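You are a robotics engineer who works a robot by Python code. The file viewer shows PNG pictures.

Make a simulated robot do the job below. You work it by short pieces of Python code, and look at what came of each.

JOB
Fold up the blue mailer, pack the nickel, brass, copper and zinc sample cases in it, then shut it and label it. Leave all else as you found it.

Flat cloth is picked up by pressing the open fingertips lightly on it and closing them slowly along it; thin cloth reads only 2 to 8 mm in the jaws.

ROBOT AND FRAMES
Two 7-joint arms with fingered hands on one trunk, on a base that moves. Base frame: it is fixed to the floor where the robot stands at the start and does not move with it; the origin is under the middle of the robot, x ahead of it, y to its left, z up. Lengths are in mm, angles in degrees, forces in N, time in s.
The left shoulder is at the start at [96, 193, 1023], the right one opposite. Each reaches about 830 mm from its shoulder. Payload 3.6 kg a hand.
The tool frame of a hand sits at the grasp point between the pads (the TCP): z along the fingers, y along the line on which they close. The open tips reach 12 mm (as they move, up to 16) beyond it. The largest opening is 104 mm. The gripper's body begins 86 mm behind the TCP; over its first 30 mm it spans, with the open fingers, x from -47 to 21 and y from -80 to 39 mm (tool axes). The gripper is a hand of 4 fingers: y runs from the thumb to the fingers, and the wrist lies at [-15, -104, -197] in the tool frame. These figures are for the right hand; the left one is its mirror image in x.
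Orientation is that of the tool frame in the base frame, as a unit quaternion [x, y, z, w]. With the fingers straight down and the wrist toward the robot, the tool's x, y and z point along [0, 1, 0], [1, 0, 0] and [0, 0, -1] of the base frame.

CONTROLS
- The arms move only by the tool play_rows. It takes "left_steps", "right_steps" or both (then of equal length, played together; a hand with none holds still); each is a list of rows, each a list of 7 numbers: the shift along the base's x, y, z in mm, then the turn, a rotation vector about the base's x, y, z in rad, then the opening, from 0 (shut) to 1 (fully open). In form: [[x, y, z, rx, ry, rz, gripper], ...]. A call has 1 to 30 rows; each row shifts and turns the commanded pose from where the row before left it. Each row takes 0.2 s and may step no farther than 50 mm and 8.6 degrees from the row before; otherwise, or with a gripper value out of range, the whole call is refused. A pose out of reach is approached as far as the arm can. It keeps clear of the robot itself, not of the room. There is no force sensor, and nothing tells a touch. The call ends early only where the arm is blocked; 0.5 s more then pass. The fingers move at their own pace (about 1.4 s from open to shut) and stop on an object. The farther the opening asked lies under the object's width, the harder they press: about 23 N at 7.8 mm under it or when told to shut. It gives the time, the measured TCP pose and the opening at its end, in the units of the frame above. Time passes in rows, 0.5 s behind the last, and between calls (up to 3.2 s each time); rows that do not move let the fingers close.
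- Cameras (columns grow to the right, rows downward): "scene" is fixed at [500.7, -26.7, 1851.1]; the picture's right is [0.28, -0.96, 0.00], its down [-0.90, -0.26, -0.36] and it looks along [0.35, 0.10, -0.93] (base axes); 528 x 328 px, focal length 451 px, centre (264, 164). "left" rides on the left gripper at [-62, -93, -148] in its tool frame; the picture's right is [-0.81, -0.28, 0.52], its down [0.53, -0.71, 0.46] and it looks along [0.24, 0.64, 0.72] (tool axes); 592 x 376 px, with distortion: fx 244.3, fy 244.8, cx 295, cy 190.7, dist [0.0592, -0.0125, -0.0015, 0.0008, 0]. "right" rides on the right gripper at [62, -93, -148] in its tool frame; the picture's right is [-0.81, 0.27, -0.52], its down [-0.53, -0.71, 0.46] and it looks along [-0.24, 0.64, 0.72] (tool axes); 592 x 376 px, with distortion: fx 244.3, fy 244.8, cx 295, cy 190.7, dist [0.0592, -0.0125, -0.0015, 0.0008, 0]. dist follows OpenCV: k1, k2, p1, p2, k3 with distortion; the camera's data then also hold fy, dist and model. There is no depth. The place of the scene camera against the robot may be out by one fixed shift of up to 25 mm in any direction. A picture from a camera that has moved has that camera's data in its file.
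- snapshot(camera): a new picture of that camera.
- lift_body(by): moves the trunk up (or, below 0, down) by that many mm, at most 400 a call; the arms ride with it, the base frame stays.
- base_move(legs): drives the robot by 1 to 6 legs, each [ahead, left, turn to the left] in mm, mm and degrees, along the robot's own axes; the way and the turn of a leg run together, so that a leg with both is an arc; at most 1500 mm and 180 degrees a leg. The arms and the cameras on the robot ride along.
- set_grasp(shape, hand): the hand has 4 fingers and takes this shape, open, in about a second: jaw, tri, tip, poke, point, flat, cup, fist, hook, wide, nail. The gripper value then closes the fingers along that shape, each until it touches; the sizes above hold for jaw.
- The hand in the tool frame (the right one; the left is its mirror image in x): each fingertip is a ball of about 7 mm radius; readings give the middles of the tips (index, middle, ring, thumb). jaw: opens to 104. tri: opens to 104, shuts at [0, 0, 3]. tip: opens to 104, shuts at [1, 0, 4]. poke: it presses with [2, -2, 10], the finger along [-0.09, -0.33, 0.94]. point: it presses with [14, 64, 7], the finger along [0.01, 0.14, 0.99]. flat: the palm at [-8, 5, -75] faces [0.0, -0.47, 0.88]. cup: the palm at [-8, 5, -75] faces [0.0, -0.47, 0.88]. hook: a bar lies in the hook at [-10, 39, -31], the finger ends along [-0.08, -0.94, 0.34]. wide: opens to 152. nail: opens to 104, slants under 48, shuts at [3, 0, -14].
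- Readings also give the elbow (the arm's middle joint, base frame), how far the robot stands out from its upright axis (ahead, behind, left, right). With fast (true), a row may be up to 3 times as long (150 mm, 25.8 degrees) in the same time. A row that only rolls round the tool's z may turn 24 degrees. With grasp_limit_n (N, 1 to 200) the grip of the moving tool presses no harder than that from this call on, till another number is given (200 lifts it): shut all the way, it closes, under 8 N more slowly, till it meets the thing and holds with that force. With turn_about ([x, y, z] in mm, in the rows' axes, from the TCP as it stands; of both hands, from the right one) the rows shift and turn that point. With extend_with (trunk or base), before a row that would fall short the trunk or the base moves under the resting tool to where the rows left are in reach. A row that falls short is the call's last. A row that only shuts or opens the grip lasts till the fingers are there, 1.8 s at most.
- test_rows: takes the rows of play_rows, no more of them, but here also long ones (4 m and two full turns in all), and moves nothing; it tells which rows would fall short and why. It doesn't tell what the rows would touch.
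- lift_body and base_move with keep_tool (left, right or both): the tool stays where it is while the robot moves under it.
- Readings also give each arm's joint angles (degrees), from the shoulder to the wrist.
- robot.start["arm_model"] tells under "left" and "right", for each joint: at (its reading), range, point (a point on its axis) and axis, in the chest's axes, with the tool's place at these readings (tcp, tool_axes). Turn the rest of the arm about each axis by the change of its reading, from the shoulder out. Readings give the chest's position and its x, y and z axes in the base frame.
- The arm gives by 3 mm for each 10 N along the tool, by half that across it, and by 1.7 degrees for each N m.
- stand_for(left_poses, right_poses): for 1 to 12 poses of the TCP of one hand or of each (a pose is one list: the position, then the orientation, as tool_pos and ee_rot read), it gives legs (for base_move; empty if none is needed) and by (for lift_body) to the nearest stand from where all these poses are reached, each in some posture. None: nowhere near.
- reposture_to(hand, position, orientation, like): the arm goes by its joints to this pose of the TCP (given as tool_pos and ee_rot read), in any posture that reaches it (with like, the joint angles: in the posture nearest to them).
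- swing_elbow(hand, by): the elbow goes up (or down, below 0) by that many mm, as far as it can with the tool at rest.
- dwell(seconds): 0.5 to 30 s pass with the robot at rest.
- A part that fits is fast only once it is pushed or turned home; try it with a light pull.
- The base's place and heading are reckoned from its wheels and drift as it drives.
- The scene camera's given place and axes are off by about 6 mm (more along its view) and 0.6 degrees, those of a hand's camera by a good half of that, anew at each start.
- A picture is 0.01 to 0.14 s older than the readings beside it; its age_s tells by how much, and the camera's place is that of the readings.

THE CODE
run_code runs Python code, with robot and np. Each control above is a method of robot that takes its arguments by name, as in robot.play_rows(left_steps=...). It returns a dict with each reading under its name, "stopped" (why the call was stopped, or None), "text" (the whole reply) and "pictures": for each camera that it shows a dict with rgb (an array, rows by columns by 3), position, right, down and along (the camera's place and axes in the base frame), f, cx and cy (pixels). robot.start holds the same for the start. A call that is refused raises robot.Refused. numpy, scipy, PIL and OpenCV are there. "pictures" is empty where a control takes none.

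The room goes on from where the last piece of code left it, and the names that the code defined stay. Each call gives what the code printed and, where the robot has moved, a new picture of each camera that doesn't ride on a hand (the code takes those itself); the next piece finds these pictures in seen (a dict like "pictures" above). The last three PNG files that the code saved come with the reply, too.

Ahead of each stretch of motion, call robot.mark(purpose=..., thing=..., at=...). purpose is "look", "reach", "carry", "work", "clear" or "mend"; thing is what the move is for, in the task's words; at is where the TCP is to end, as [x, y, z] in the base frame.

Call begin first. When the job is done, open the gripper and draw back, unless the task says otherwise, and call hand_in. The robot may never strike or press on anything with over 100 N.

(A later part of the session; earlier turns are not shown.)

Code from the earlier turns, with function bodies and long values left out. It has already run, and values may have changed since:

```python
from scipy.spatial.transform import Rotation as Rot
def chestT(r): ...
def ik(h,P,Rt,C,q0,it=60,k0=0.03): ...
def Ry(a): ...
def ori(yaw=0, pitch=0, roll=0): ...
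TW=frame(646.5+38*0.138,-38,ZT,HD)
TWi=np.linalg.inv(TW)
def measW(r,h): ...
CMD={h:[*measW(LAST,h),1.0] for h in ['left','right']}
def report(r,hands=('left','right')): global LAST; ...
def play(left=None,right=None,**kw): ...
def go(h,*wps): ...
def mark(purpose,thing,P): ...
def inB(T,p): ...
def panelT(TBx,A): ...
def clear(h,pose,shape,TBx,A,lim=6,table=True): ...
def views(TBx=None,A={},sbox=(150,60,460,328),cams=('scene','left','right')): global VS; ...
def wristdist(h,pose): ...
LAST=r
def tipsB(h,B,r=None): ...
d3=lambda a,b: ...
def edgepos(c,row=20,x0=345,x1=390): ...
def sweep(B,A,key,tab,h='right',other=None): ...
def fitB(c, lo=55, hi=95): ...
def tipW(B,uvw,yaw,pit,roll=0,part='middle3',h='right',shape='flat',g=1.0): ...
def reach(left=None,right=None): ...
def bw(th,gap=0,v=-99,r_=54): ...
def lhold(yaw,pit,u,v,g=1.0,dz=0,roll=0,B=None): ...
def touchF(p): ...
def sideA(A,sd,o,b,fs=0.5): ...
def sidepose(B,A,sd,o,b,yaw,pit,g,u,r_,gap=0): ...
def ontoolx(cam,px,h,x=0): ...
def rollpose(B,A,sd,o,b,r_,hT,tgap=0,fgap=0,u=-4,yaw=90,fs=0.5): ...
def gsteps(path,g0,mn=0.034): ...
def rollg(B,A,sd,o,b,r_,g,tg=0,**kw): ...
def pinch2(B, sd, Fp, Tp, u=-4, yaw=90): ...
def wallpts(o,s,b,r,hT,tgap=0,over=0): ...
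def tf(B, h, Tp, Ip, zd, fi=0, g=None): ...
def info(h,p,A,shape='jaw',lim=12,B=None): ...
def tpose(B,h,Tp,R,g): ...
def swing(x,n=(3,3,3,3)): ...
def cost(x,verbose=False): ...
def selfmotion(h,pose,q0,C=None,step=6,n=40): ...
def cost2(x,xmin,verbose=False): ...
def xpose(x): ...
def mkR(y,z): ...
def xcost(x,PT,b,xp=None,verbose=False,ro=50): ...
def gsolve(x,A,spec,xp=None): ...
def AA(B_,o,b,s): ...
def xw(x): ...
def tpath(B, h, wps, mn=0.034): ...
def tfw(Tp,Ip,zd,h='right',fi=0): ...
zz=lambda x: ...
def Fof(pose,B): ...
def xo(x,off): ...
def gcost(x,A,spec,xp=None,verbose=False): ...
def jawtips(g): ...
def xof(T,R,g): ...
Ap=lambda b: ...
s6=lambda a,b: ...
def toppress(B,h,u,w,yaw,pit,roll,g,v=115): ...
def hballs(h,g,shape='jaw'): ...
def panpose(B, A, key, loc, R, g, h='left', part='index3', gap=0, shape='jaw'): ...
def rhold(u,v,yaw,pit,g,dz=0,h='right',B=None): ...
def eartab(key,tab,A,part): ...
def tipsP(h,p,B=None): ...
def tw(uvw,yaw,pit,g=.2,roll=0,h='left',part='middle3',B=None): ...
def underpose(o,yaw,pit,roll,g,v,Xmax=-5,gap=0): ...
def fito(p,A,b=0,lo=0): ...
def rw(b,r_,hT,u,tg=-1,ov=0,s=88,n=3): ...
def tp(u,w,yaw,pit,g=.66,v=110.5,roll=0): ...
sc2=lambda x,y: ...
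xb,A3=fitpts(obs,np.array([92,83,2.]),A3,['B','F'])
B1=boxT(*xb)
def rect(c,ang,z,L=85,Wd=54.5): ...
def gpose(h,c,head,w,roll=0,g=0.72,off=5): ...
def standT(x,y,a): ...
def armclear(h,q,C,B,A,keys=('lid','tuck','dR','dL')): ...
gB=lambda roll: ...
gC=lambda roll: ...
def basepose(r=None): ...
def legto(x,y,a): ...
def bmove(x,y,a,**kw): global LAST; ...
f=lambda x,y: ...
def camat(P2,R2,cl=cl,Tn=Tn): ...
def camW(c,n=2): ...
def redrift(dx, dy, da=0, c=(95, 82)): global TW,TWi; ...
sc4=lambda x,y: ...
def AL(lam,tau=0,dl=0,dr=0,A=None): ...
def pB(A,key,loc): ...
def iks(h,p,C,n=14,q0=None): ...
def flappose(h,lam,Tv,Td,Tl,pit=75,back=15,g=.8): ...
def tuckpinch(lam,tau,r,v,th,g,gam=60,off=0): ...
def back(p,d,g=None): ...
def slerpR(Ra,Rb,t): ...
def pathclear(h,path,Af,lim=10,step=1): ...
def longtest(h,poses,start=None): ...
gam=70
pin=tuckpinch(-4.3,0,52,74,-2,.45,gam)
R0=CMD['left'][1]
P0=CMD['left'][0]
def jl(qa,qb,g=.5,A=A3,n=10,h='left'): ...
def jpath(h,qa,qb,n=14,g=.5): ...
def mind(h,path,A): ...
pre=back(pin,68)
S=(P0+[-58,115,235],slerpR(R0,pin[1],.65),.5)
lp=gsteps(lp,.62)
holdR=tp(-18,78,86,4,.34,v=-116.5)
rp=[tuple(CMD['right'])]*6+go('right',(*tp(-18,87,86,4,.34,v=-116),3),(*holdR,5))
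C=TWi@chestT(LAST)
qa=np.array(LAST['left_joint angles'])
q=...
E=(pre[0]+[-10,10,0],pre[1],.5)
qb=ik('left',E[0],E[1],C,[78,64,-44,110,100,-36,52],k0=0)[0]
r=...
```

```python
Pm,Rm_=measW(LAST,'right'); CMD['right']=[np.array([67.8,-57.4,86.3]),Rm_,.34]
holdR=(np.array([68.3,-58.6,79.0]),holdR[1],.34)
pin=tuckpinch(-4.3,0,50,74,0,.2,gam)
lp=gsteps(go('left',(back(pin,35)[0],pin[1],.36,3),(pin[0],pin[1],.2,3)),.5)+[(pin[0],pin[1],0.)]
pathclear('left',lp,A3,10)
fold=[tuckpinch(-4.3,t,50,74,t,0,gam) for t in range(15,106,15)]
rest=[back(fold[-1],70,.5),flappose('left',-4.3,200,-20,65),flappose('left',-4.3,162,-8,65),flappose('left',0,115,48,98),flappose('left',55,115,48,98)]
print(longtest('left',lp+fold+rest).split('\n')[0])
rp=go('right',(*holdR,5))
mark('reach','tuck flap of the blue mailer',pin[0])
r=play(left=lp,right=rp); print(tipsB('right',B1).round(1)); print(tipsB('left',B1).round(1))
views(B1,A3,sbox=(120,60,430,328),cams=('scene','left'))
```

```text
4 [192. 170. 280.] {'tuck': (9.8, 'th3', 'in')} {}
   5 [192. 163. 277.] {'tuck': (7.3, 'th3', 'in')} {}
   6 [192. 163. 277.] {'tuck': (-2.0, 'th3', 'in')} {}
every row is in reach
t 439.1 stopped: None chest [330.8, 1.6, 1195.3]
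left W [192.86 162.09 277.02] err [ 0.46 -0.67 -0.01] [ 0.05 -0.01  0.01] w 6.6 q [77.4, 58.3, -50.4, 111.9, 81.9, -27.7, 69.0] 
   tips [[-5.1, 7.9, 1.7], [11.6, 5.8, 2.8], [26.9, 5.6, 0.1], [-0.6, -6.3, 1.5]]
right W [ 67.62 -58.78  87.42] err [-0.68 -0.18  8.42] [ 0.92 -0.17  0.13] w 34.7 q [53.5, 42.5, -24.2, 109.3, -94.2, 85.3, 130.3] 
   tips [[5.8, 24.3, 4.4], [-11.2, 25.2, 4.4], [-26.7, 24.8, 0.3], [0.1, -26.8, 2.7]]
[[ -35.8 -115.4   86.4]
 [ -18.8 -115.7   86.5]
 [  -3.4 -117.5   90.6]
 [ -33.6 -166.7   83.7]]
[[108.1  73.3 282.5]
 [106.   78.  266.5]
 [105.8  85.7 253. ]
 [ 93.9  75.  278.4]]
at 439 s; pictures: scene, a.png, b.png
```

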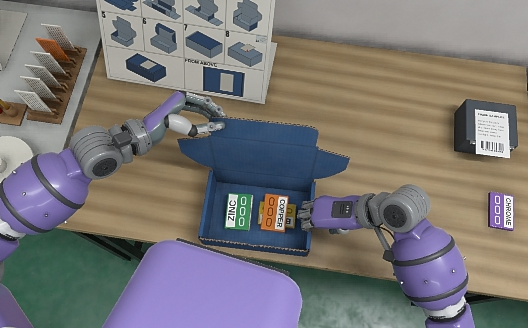

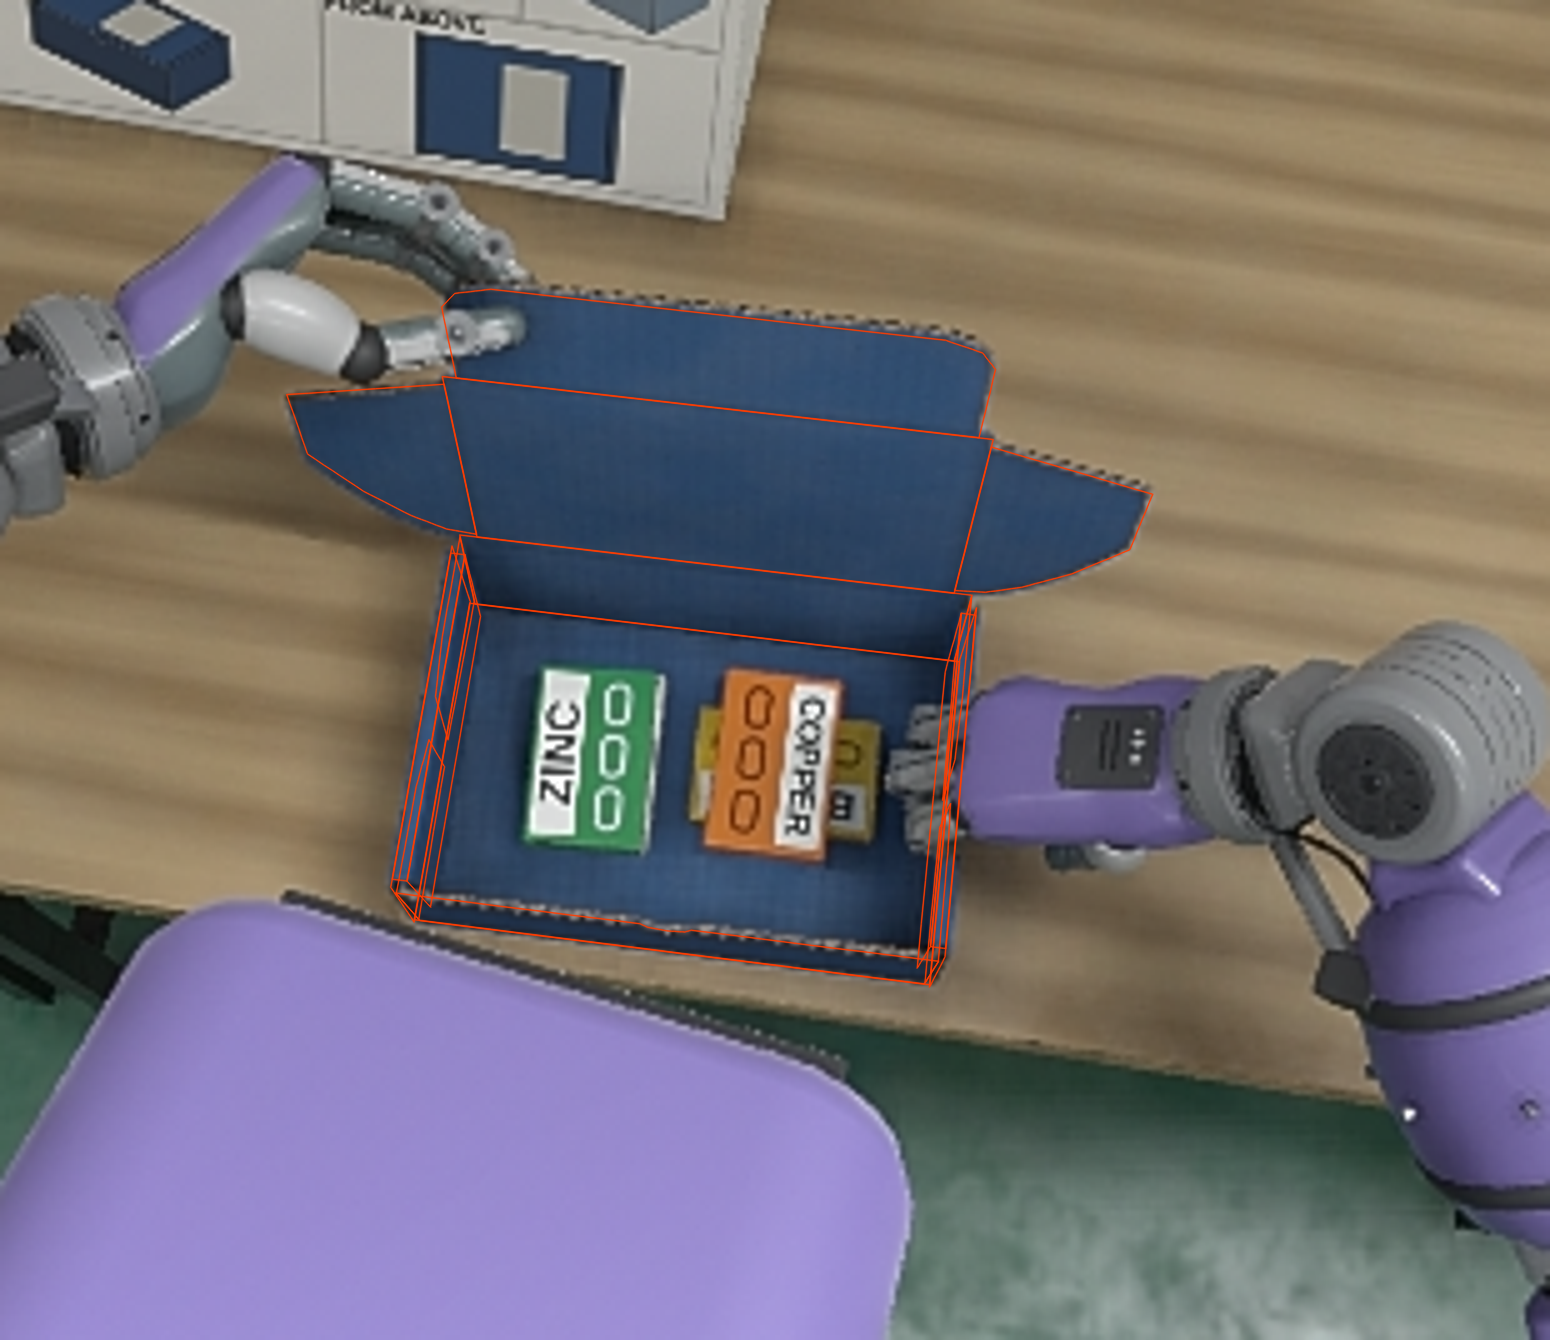

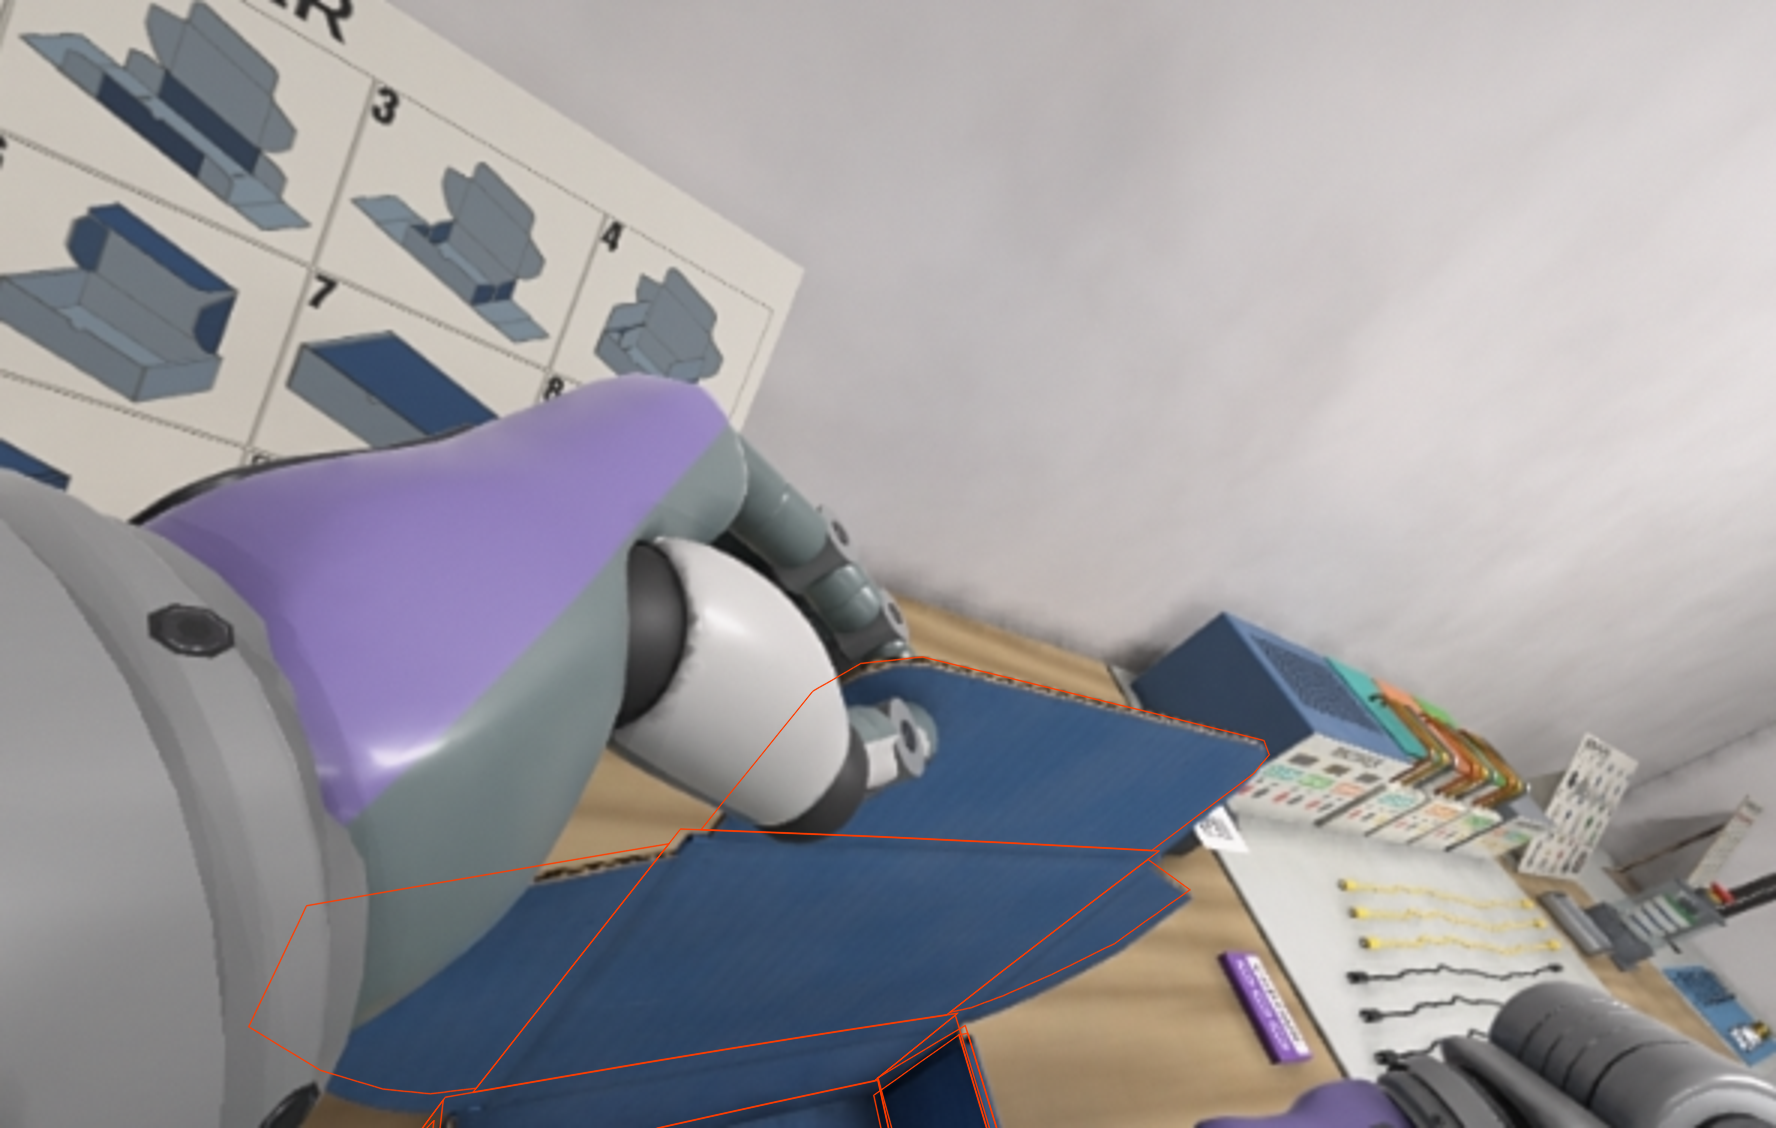

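```python
t=robot.test_rows(right_steps=[[0,0,0,0,0,0,.34]]); print(t['text'][:700])
import re
s=re.findall(r'\[\[.*\]\]',t['text'])
if s:
    T=np.array(eval(s[0])); print(inB(np.linalg.inv(B1)@TWi,T[1]).round(1) if True else 0, tipsP('right',CMD['right'])[1].round(1))
```

```text
every row is in reach
right fingertips at the last pose, as now bent (base frame): [[721.0, -66.0, 872.0], [738.0, -65.0, 872.0], [754.0, -64.0, 876.0], [732.0, -117.0, 870.0]]
[ -17.4 -118.    70.5] [ -18.4 -116.1   78. ]
at 439 s; pictures: scene
```

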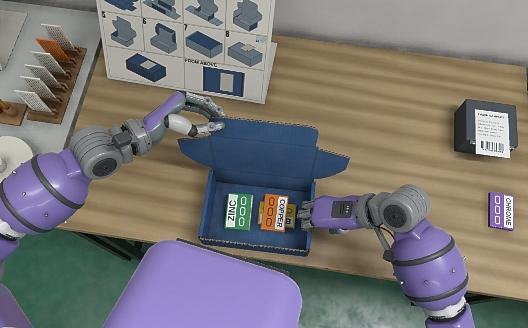

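```python
Rh=holdR[1]; CMD['right']=[np.array([68.69,-59.2,78.98])+[.5,-1.2,-7.3],(Rh@Rm_.T)@Rh,.34]
holdR=(np.array([68.4,-59.0,79.3]),Rh,.34)
taus=[2,6,12,19,26,34,42,50,58,66,74,82,90,97,102,105]; leads=[3,6,7,8,8,8,8,8,8,8,7,7,6,5,5,4]
lp=[tuckpinch(-4.3,t,50,74,t+l,0,gam) for t,l in zip(taus,leads)]
for k in (7,11,15): print(info('left',lp[k],AL(-4.3,taus[k]),lim=25))
rp=go('right',(*holdR,3))
print(reach(left=lp,right=rp))
mark('work','tuck flap of the blue mailer',lp[-1][0])
r=play(left=lp,right=rp); print(tipsB('right',B1).round(1)); print(tipsB('left',B1).round(1))
views(B1,AL(-4.3,105),sbox=(120,60,430,328))
```

```text
P[152. 162. 262.] g0.00 wr[ 46. 349. 202.] wd391 {'lid': (23.6, 'ring3', 'in'), 'tuck': (-2.3, 'index3', 'out')} {}
P[138. 161. 237.] g0.00 wr[ 77. 350. 134.] wd453 {'lid': (22.6, 'ring3', 'in'), 'tuck': (-2.2, 'index3', 'out')} {}
P[138. 161. 217.] g0.00 wr[115. 351. 101.] wd503 {'lid': (21.3, 'ring3', 'in'), 'tuck': (-2.1, 'th3', 'in')} {}
every row is in reach
t 442.7 stopped: None chest [332.9, 1.5, 1194.8]
left W [138.69 161.58 218.32] err [0.93 0.5  1.54] [-0.33 -0.49 -0.07] w 5.3 q [65.7, 43.4, -62.8, 78.7, 19.8, 75.9, 26.5] 
   tips [[-2.5, 9.2, 1.4], [11.4, 5.7, 3.9], [26.6, 3.0, -0.6], [-2.5, -4.3, -0.7]]
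right W [ 67.5  -58.96  87.62] err [-0.9   0.04  8.32] [ 0.78 -0.5   0.  ] w 34.4 q [53.5, 42.6, -24.2, 109.7, -94.5, 85.3, 130.6] 
   tips [[5.1, 24.4, 4.0], [-11.2, 25.2, 4.4], [-26.7, 24.8, 0.3], [0.1, -26.8, 2.7]]
[[ -35.2 -115.6   86.9]
 [ -18.9 -115.9   86.7]
 [  -3.5 -117.7   90.9]
 [ -33.7 -166.9   84. ]]
[[ 41.2  75.6 227.7]
 [ 55.5  78.  229. ]
 [ 68.4  87.5 230.7]
 [ 45.   77.5 214.7]]
at 443 s; pictures: scene, a.png, b.png, c.png
```

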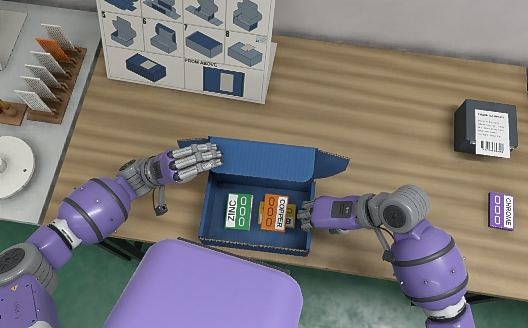

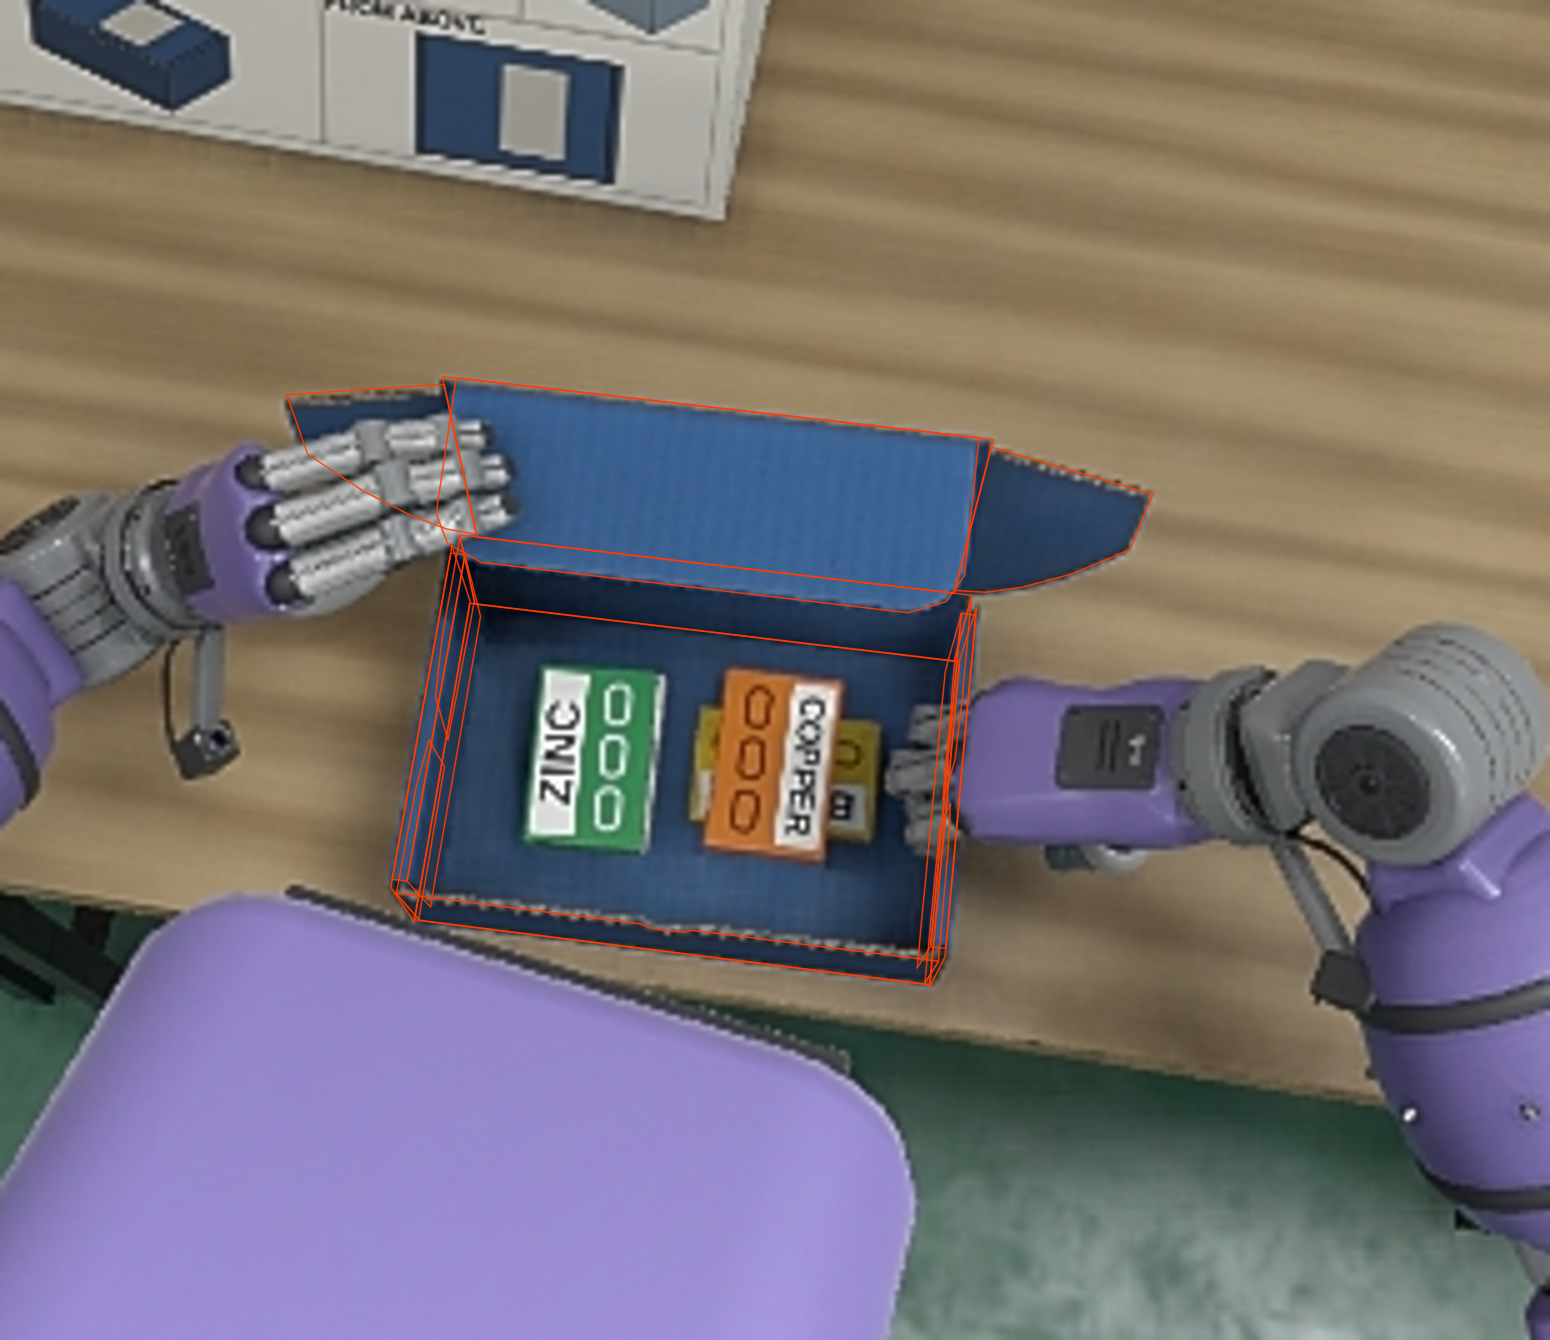

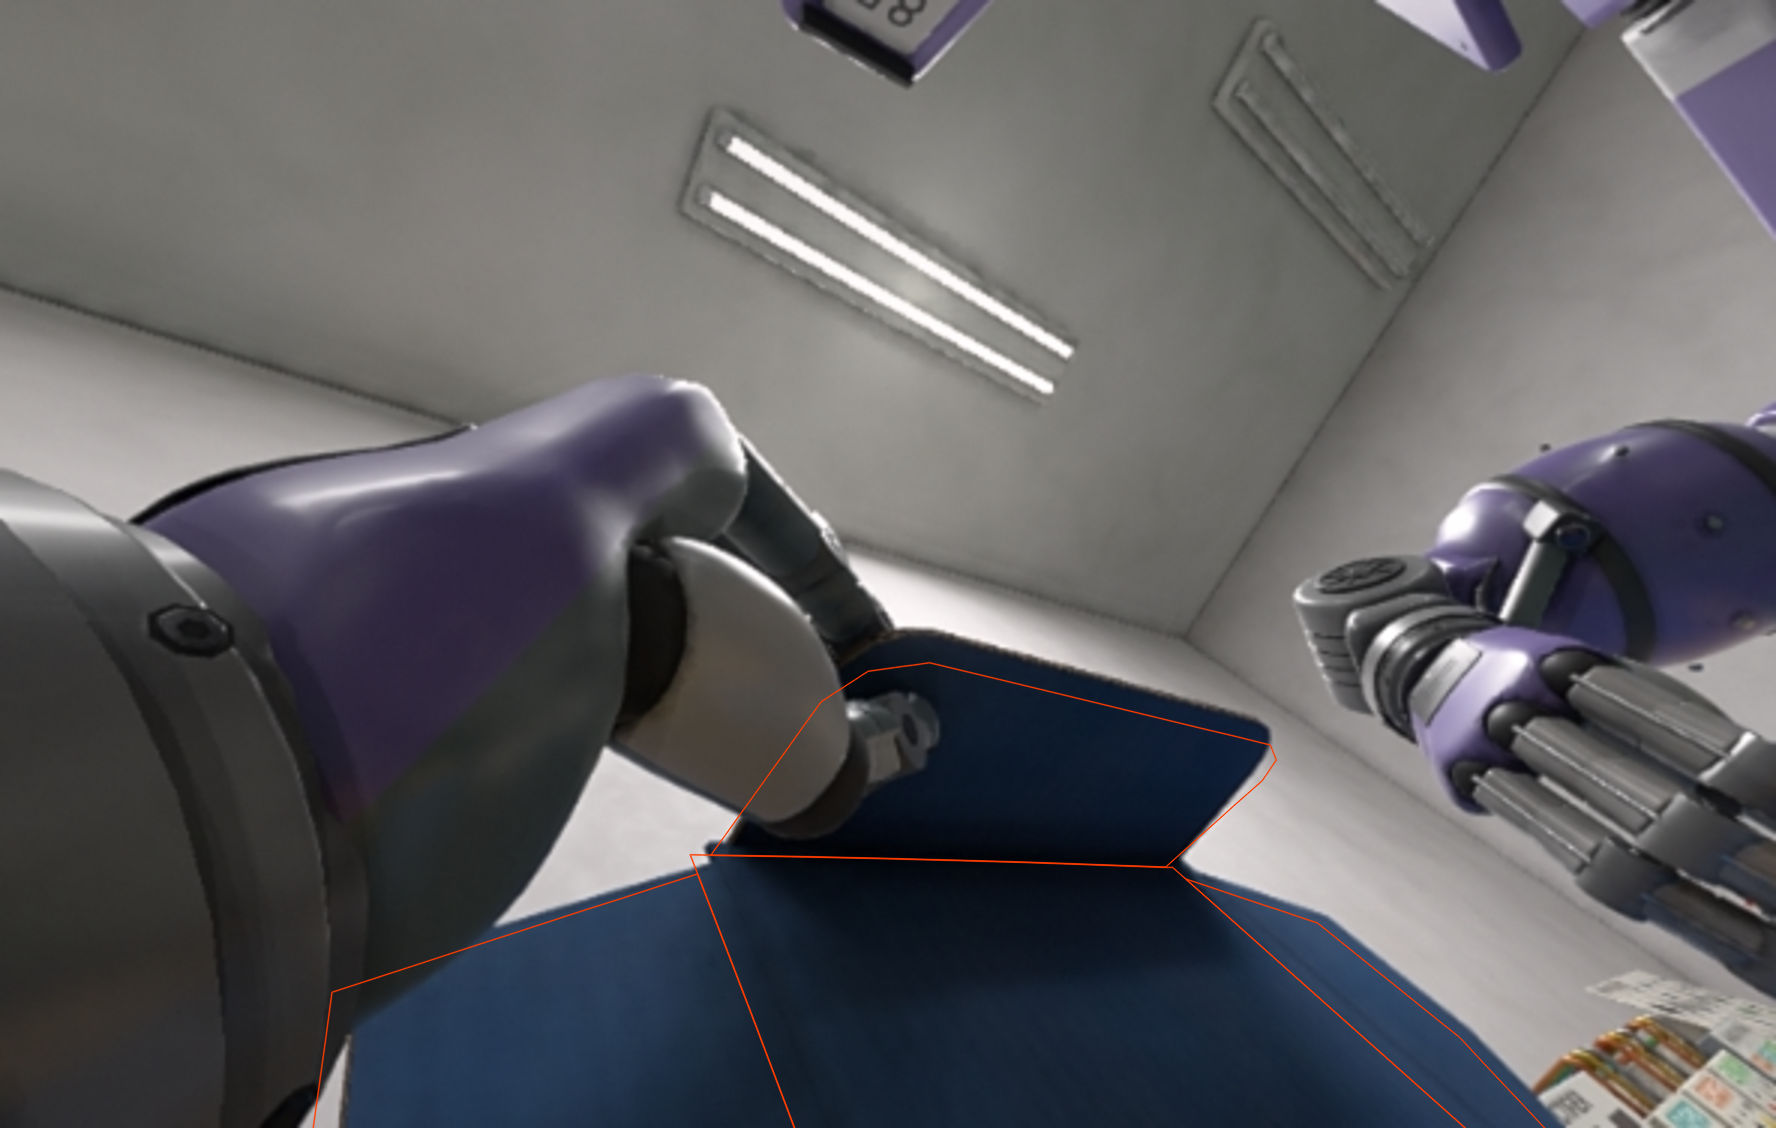

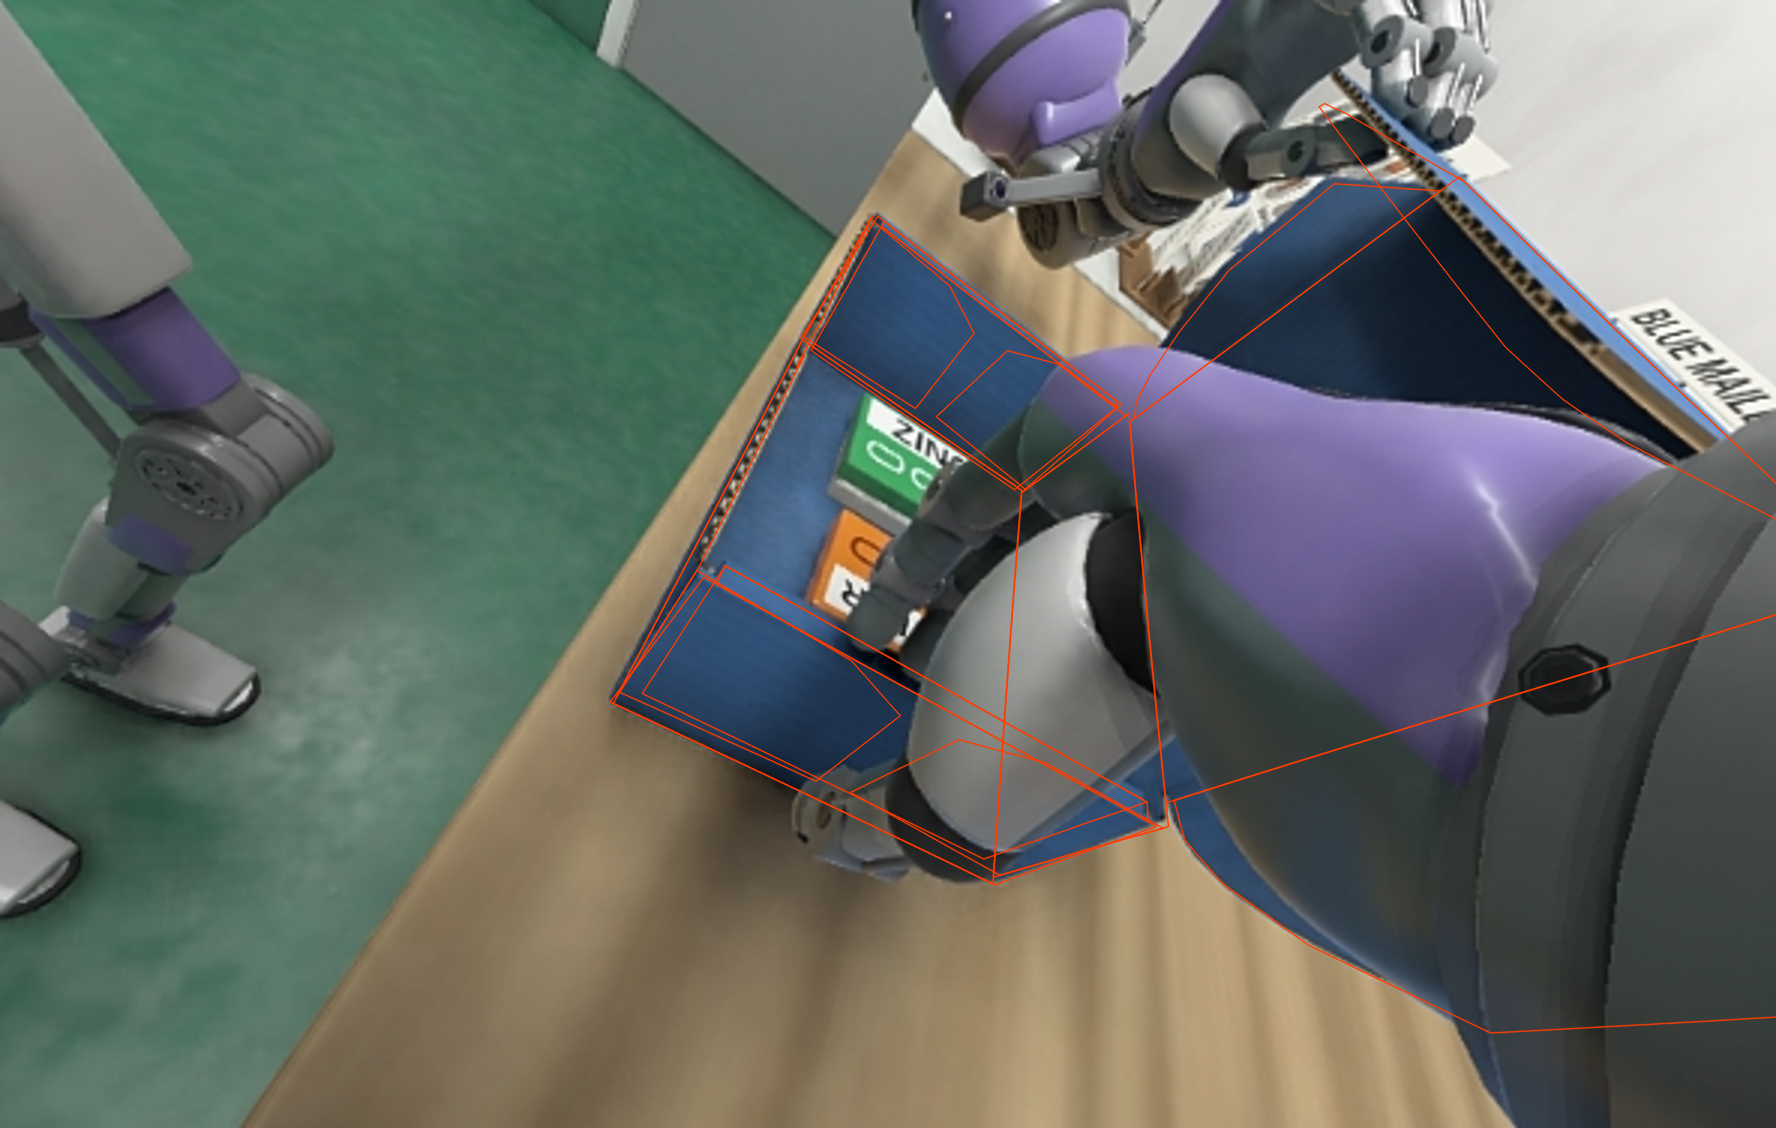

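```python
def thumbpt(h,lam,phi,rho,ell,off=8.5):
    sg=1 if h=='left' else -1; f=np.radians(phi)
    return pB(AL(lam),'lid',[155+ell,sg*(108.5+rho*np.cos(f)+off*np.sin(f)),rho*np.sin(f)-off*np.cos(f)])
def flapR(h,lam,pit=75,bk=15,yaw=0):
    sg=1 if h=='left' else -1; return Ry(-(lam-bk))@ori(-(90-yaw)*sg,pit)
def fp(h,lam,phi,rho,ell,g=.8,pit=75,bk=15,off=8.5,yaw=0): return tpose(B1,h,thumbpt(h,lam,phi,rho,ell,off),flapR(h,lam,pit,bk,yaw),g)
def tipsLid(h,p,lam):
    T=panelT(np.eye(4),AL(lam))['lid']; t=(tipsP(h,p)-T[:3,3])@T[:3,:3]; t[:,0]-=155; return t.round(0).tolist()
for phi,rho,ell in ((0,54,63),(30,54,68),(60,52,80),(80,50,92),(100,48,98)):
    for bk,g in ((15,.8),(15,.95),(5,.95)):
        p=fp('left',-4.3,phi,rho,ell,g,bk=bk)
        print(phi,bk,g,'wd',wristdist('left',p),[clear('left',p,'jaw',B1,AL(-4.3,t,phi),lim=25) for t in (45,)],tipsLid('left',p,-4.3)[:3])
```

```text
0 15 0.8 wd 576 [{'dL': (-3.2, 'th3', 'out')}] [[154.0, 137.0, -26.0], [150.0, 136.0, -43.0], [147.0, 140.0, -59.0]]
0 15 0.95 wd 574 [{'dL': (-2.6, 'th3', 'out')}] [[168.0, 132.0, -30.0], [165.0, 132.0, -46.0], [162.0, 136.0, -63.0]]
0 5 0.95 wd 573 [{'dL': (-3.2, 'th3', 'out')}] [[171.0, 132.0, -12.0], [170.0, 132.0, -28.0], [170.0, 136.0, -45.0]]
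30 15 0.8 wd 548 [{'lid': (19.3, 'index3', 'in'), 'tuck': (23.7, 'index3', 'out'), 'dL': (-1.0, 'th3', 'out')}] [[159.0, 134.0, 2.0], [155.0, 133.0, -14.0], [152.0, 137.0, -31.0]]
30 15 0.95 wd 546 [{'lid': (24.1, 'index3', 'out'), 'tuck': (24.0, 'index3', 'out'), 'dL': (-1.0, 'th3', 'out')}] [[173.0, 129.0, -2.0], [170.0, 129.0, -18.0], [167.0, 133.0, -35.0]]
30 5 0.95 wd 545 [{'lid': (24.7, 'middle3', 'out'), 'tuck': (19.8, 'index3', 'out'), 'dL': (-1.0, 'th3', 'out')}] [[176.0, 129.0, 17.0], [175.0, 129.0, -0.0], [175.0, 133.0, -17.0]]
60 15 0.8 wd 520 [{'lid': (11.5, 'middle3', 'in'), 'tuck': (5.9, 'index3', 'in'), 'dL': (-1.0, 'th3', 'out')}] [[171.0, 116.0, 23.0], [167.0, 115.0, 7.0], [164.0, 119.0, -10.0]]
60 15 0.95 wd 518 [{'lid': (24.5, 'middle3', 'in'), 'tuck': (6.1, 'index3', 'out'), 'dL': (-1.0, 'th3', 'out')}] [[185.0, 112.0, 19.0], [182.0, 111.0, 3.0], [179.0, 115.0, -14.0]]
60 5 0.95 wd 517 [{'tuck': (1.7, 'index3', 'in'), 'dL': (-1.0, 'th3', 'out')}] [[188.0, 112.0, 38.0], [187.0, 111.0, 21.0], [187.0, 115.0, 4.0]]
80 15 0.8 wd 505 [{'lid': (18.9, 'ring3', 'out'), 'tuck': (-7.0, 'index3', 'out'), 'dL': (-1.0, 'th3', 'out')}] [[183.0, 100.0, 30.0], [179.0, 99.0, 14.0], [176.0, 103.0, -3.0]]
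80 15 0.95 wd 503 [{'tuck': (6.3, 'index3', 'out'), 'dL': (-1.0, 'th3', 'out')}] [[197.0, 95.0, 26.0], [194.0, 95.0, 10.0], [191.0, 99.0, -7.0]]
80 5 0.95 wd 502 [{'tuck': (-5.3, 'index3', 'out'), 'dL': (-1.0, 'th3', 'out')}] [[200.0, 95.0, 45.0], [199.0, 95.0, 28.0], [199.0, 99.0, 11.0]]
100 15 0.8 wd 498 [{'lid': (24.9, 'ring3', 'out'), 'tuck': (-3.4, 'index3', 'out'), 'dL': (-1.0, 'th3', 'out')}] [[189.0, 83.0, 31.0], [185.0, 82.0, 15.0], [182.0, 86.0, -2.0]]
100 15 0.95 wd 497 [{'tuck': (9.9, 'index3', 'out'), 'dL': (-1.0, 'th3', 'out')}] [[203.0, 78.0, 27.0], [200.0, 78.0, 11.0], [197.0, 82.0, -6.0]]
100 5 0.95 wd 495 [{'tuck': (-1.8, 'index3', 'out'), 'dL': (-1.0, 'th3', 'out')}] [[206.0, 78.0, 46.0], [205.0, 78.0, 29.0], [205.0, 82.0, 12.0]]
at 443 s; pictures: none, as the robot has not moved
```

```python
Rb0=B1[:3,:3].T@CMD['left'][1]; RF=flapR('left',-4.3,75,18)
lidp=lambda h,v,d,l,lam=-4.3: pB(AL(lam),'lid',[155+l,(1 if h=='left' else -1)*v,d])
wps=[(np.array([45,78,203.]),Rb0,.4,3),(np.array([45,128,192.]),slerpR(Rb0,RF,.3),.7,3),(lidp('left',187,26,88),slerpR(Rb0,RF,.8),1.,4),(lidp('left',193,-9,70),RF,1.,2),(lidp('left',178,-19,64),RF,1.,2),(lidp('left',164,-13,63),RF,1.,2)]
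sweep=[(10,54,63),(22,54,66),(34,54,70),(46,53,74),(58,52,80),(70,51,87),(81,50,93),(91,49,97),(99,49,98)]
lp=tpath(B1,'left',wps)
lp2=[fp('left',-4.3,0,54,63,1.,bk=18)]+[fp('left',-4.3,*s,1.,bk=18) for s in sweep]+[fp('left',-4.3,102,49,98,1.,bk=18)]
pathclear('left',lp,lambda k:AL(-4.3,[95,85,72,65,60,55][k] if k<6 else 52),12)
for p,s in zip(lp2[1:],sweep): print(s,clear('left',p,'jaw',B1,AL(-4.3,48,s[0]),lim=12))
print(max(wristdist('left',p) for p in lp),len(lp+lp2),reach(left=lp+lp2))
```

```text
0 [134. 161. 221.] {'tuck': (-1.2, 'index3', 'out')} {}
   1 [131. 162. 224.] {'tuck': (-3.7, 'index3', 'out')} {}
   2 [128. 164. 227.] {'tuck': (-2.1, 'middle3', 'out')} {}
   3 [127. 174. 229.] {'tuck': (-4.1, 'middle3', 'out')} {}
   4 [128. 194. 231.] {'tuck': (6.1, 'middle3', 'out')} {}
   10 [190. 265. 209.] {'dL': (8.6, 'th3', 'in')} {}
   11 [209. 266. 199.] {'dL': (10.6, 'th3', 'out')} {}
   12 [216. 261. 194.] {'dL': (10.3, 'th3', 'out')} {}
   13 [219. 251. 192.] {'dL': (9.7, 'th3', 'out')} {}
   14 [217. 243. 191.] {'dL': (6.6, 'th3', 'out')} {}
   15 [214. 237. 191.] {'dL': (2.7, 'th3', 'out')} {}
(10, 54, 63) {'dL': (-1.0, 'th3', 'out')}
(22, 54, 66) {'dL': (-1.0, 'th3', 'out')}
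(34, 54, 70) {'dL': (-1.0, 'th3', 'out')}
(46, 53, 74) {'dL': (-1.0, 'th3', 'out')}
(58, 52, 80) {'dL': (-1.0, 'th3', 'out')}
(70, 51, 87) {'dL': (-1.0, 'th3', 'out')}
(81, 50, 93) {'dL': (-1.0, 'th3', 'out')}
(91, 49, 97) {'dL': (-1.0, 'th3', 'out')}
(99, 49, 98) {'dL': (-1.0, 'th3', 'out')}
587 27 every row is in reach
at 443 s; pictures: scene
```

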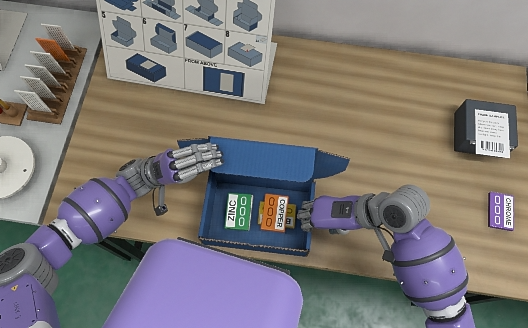

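```python
mark('work','left dust flap of the blue mailer',lp2[-1][0])
r=play(left=lp+lp2); print(tipsB('left',B1).round(1)); print(tipsB('right',B1).round(1)[1])
views(B1,AL(-4.3,52,102),sbox=(120,60,430,328))
```

```text
t 448.6 stopped: None chest [333.1, 3.2, 1194.5]
left W [157.2  182.35 232.02] err [1.62 4.42 1.2 ] [ 0.68  0.05 -0.42] w 102.9 q [82.9, 51.9, -75.4, 80.2, 14.9, 61.5, 82.7] 
   tips [[-6.1, 56.9, 3.1], [11.1, 59.5, 4.0], [27.5, 59.4, 0.1], [-2.6, -60.9, 0.8]]
[[ 80.   79.5 285.5]
 [ 96.8  77.9 281.1]
 [112.3  81.6 275.7]
 [ 40.5 113.8 179.9]]
[ -17.7 -116.2   85.3]
at 449 s; pictures: scene, a.png, b.png, c.png
```

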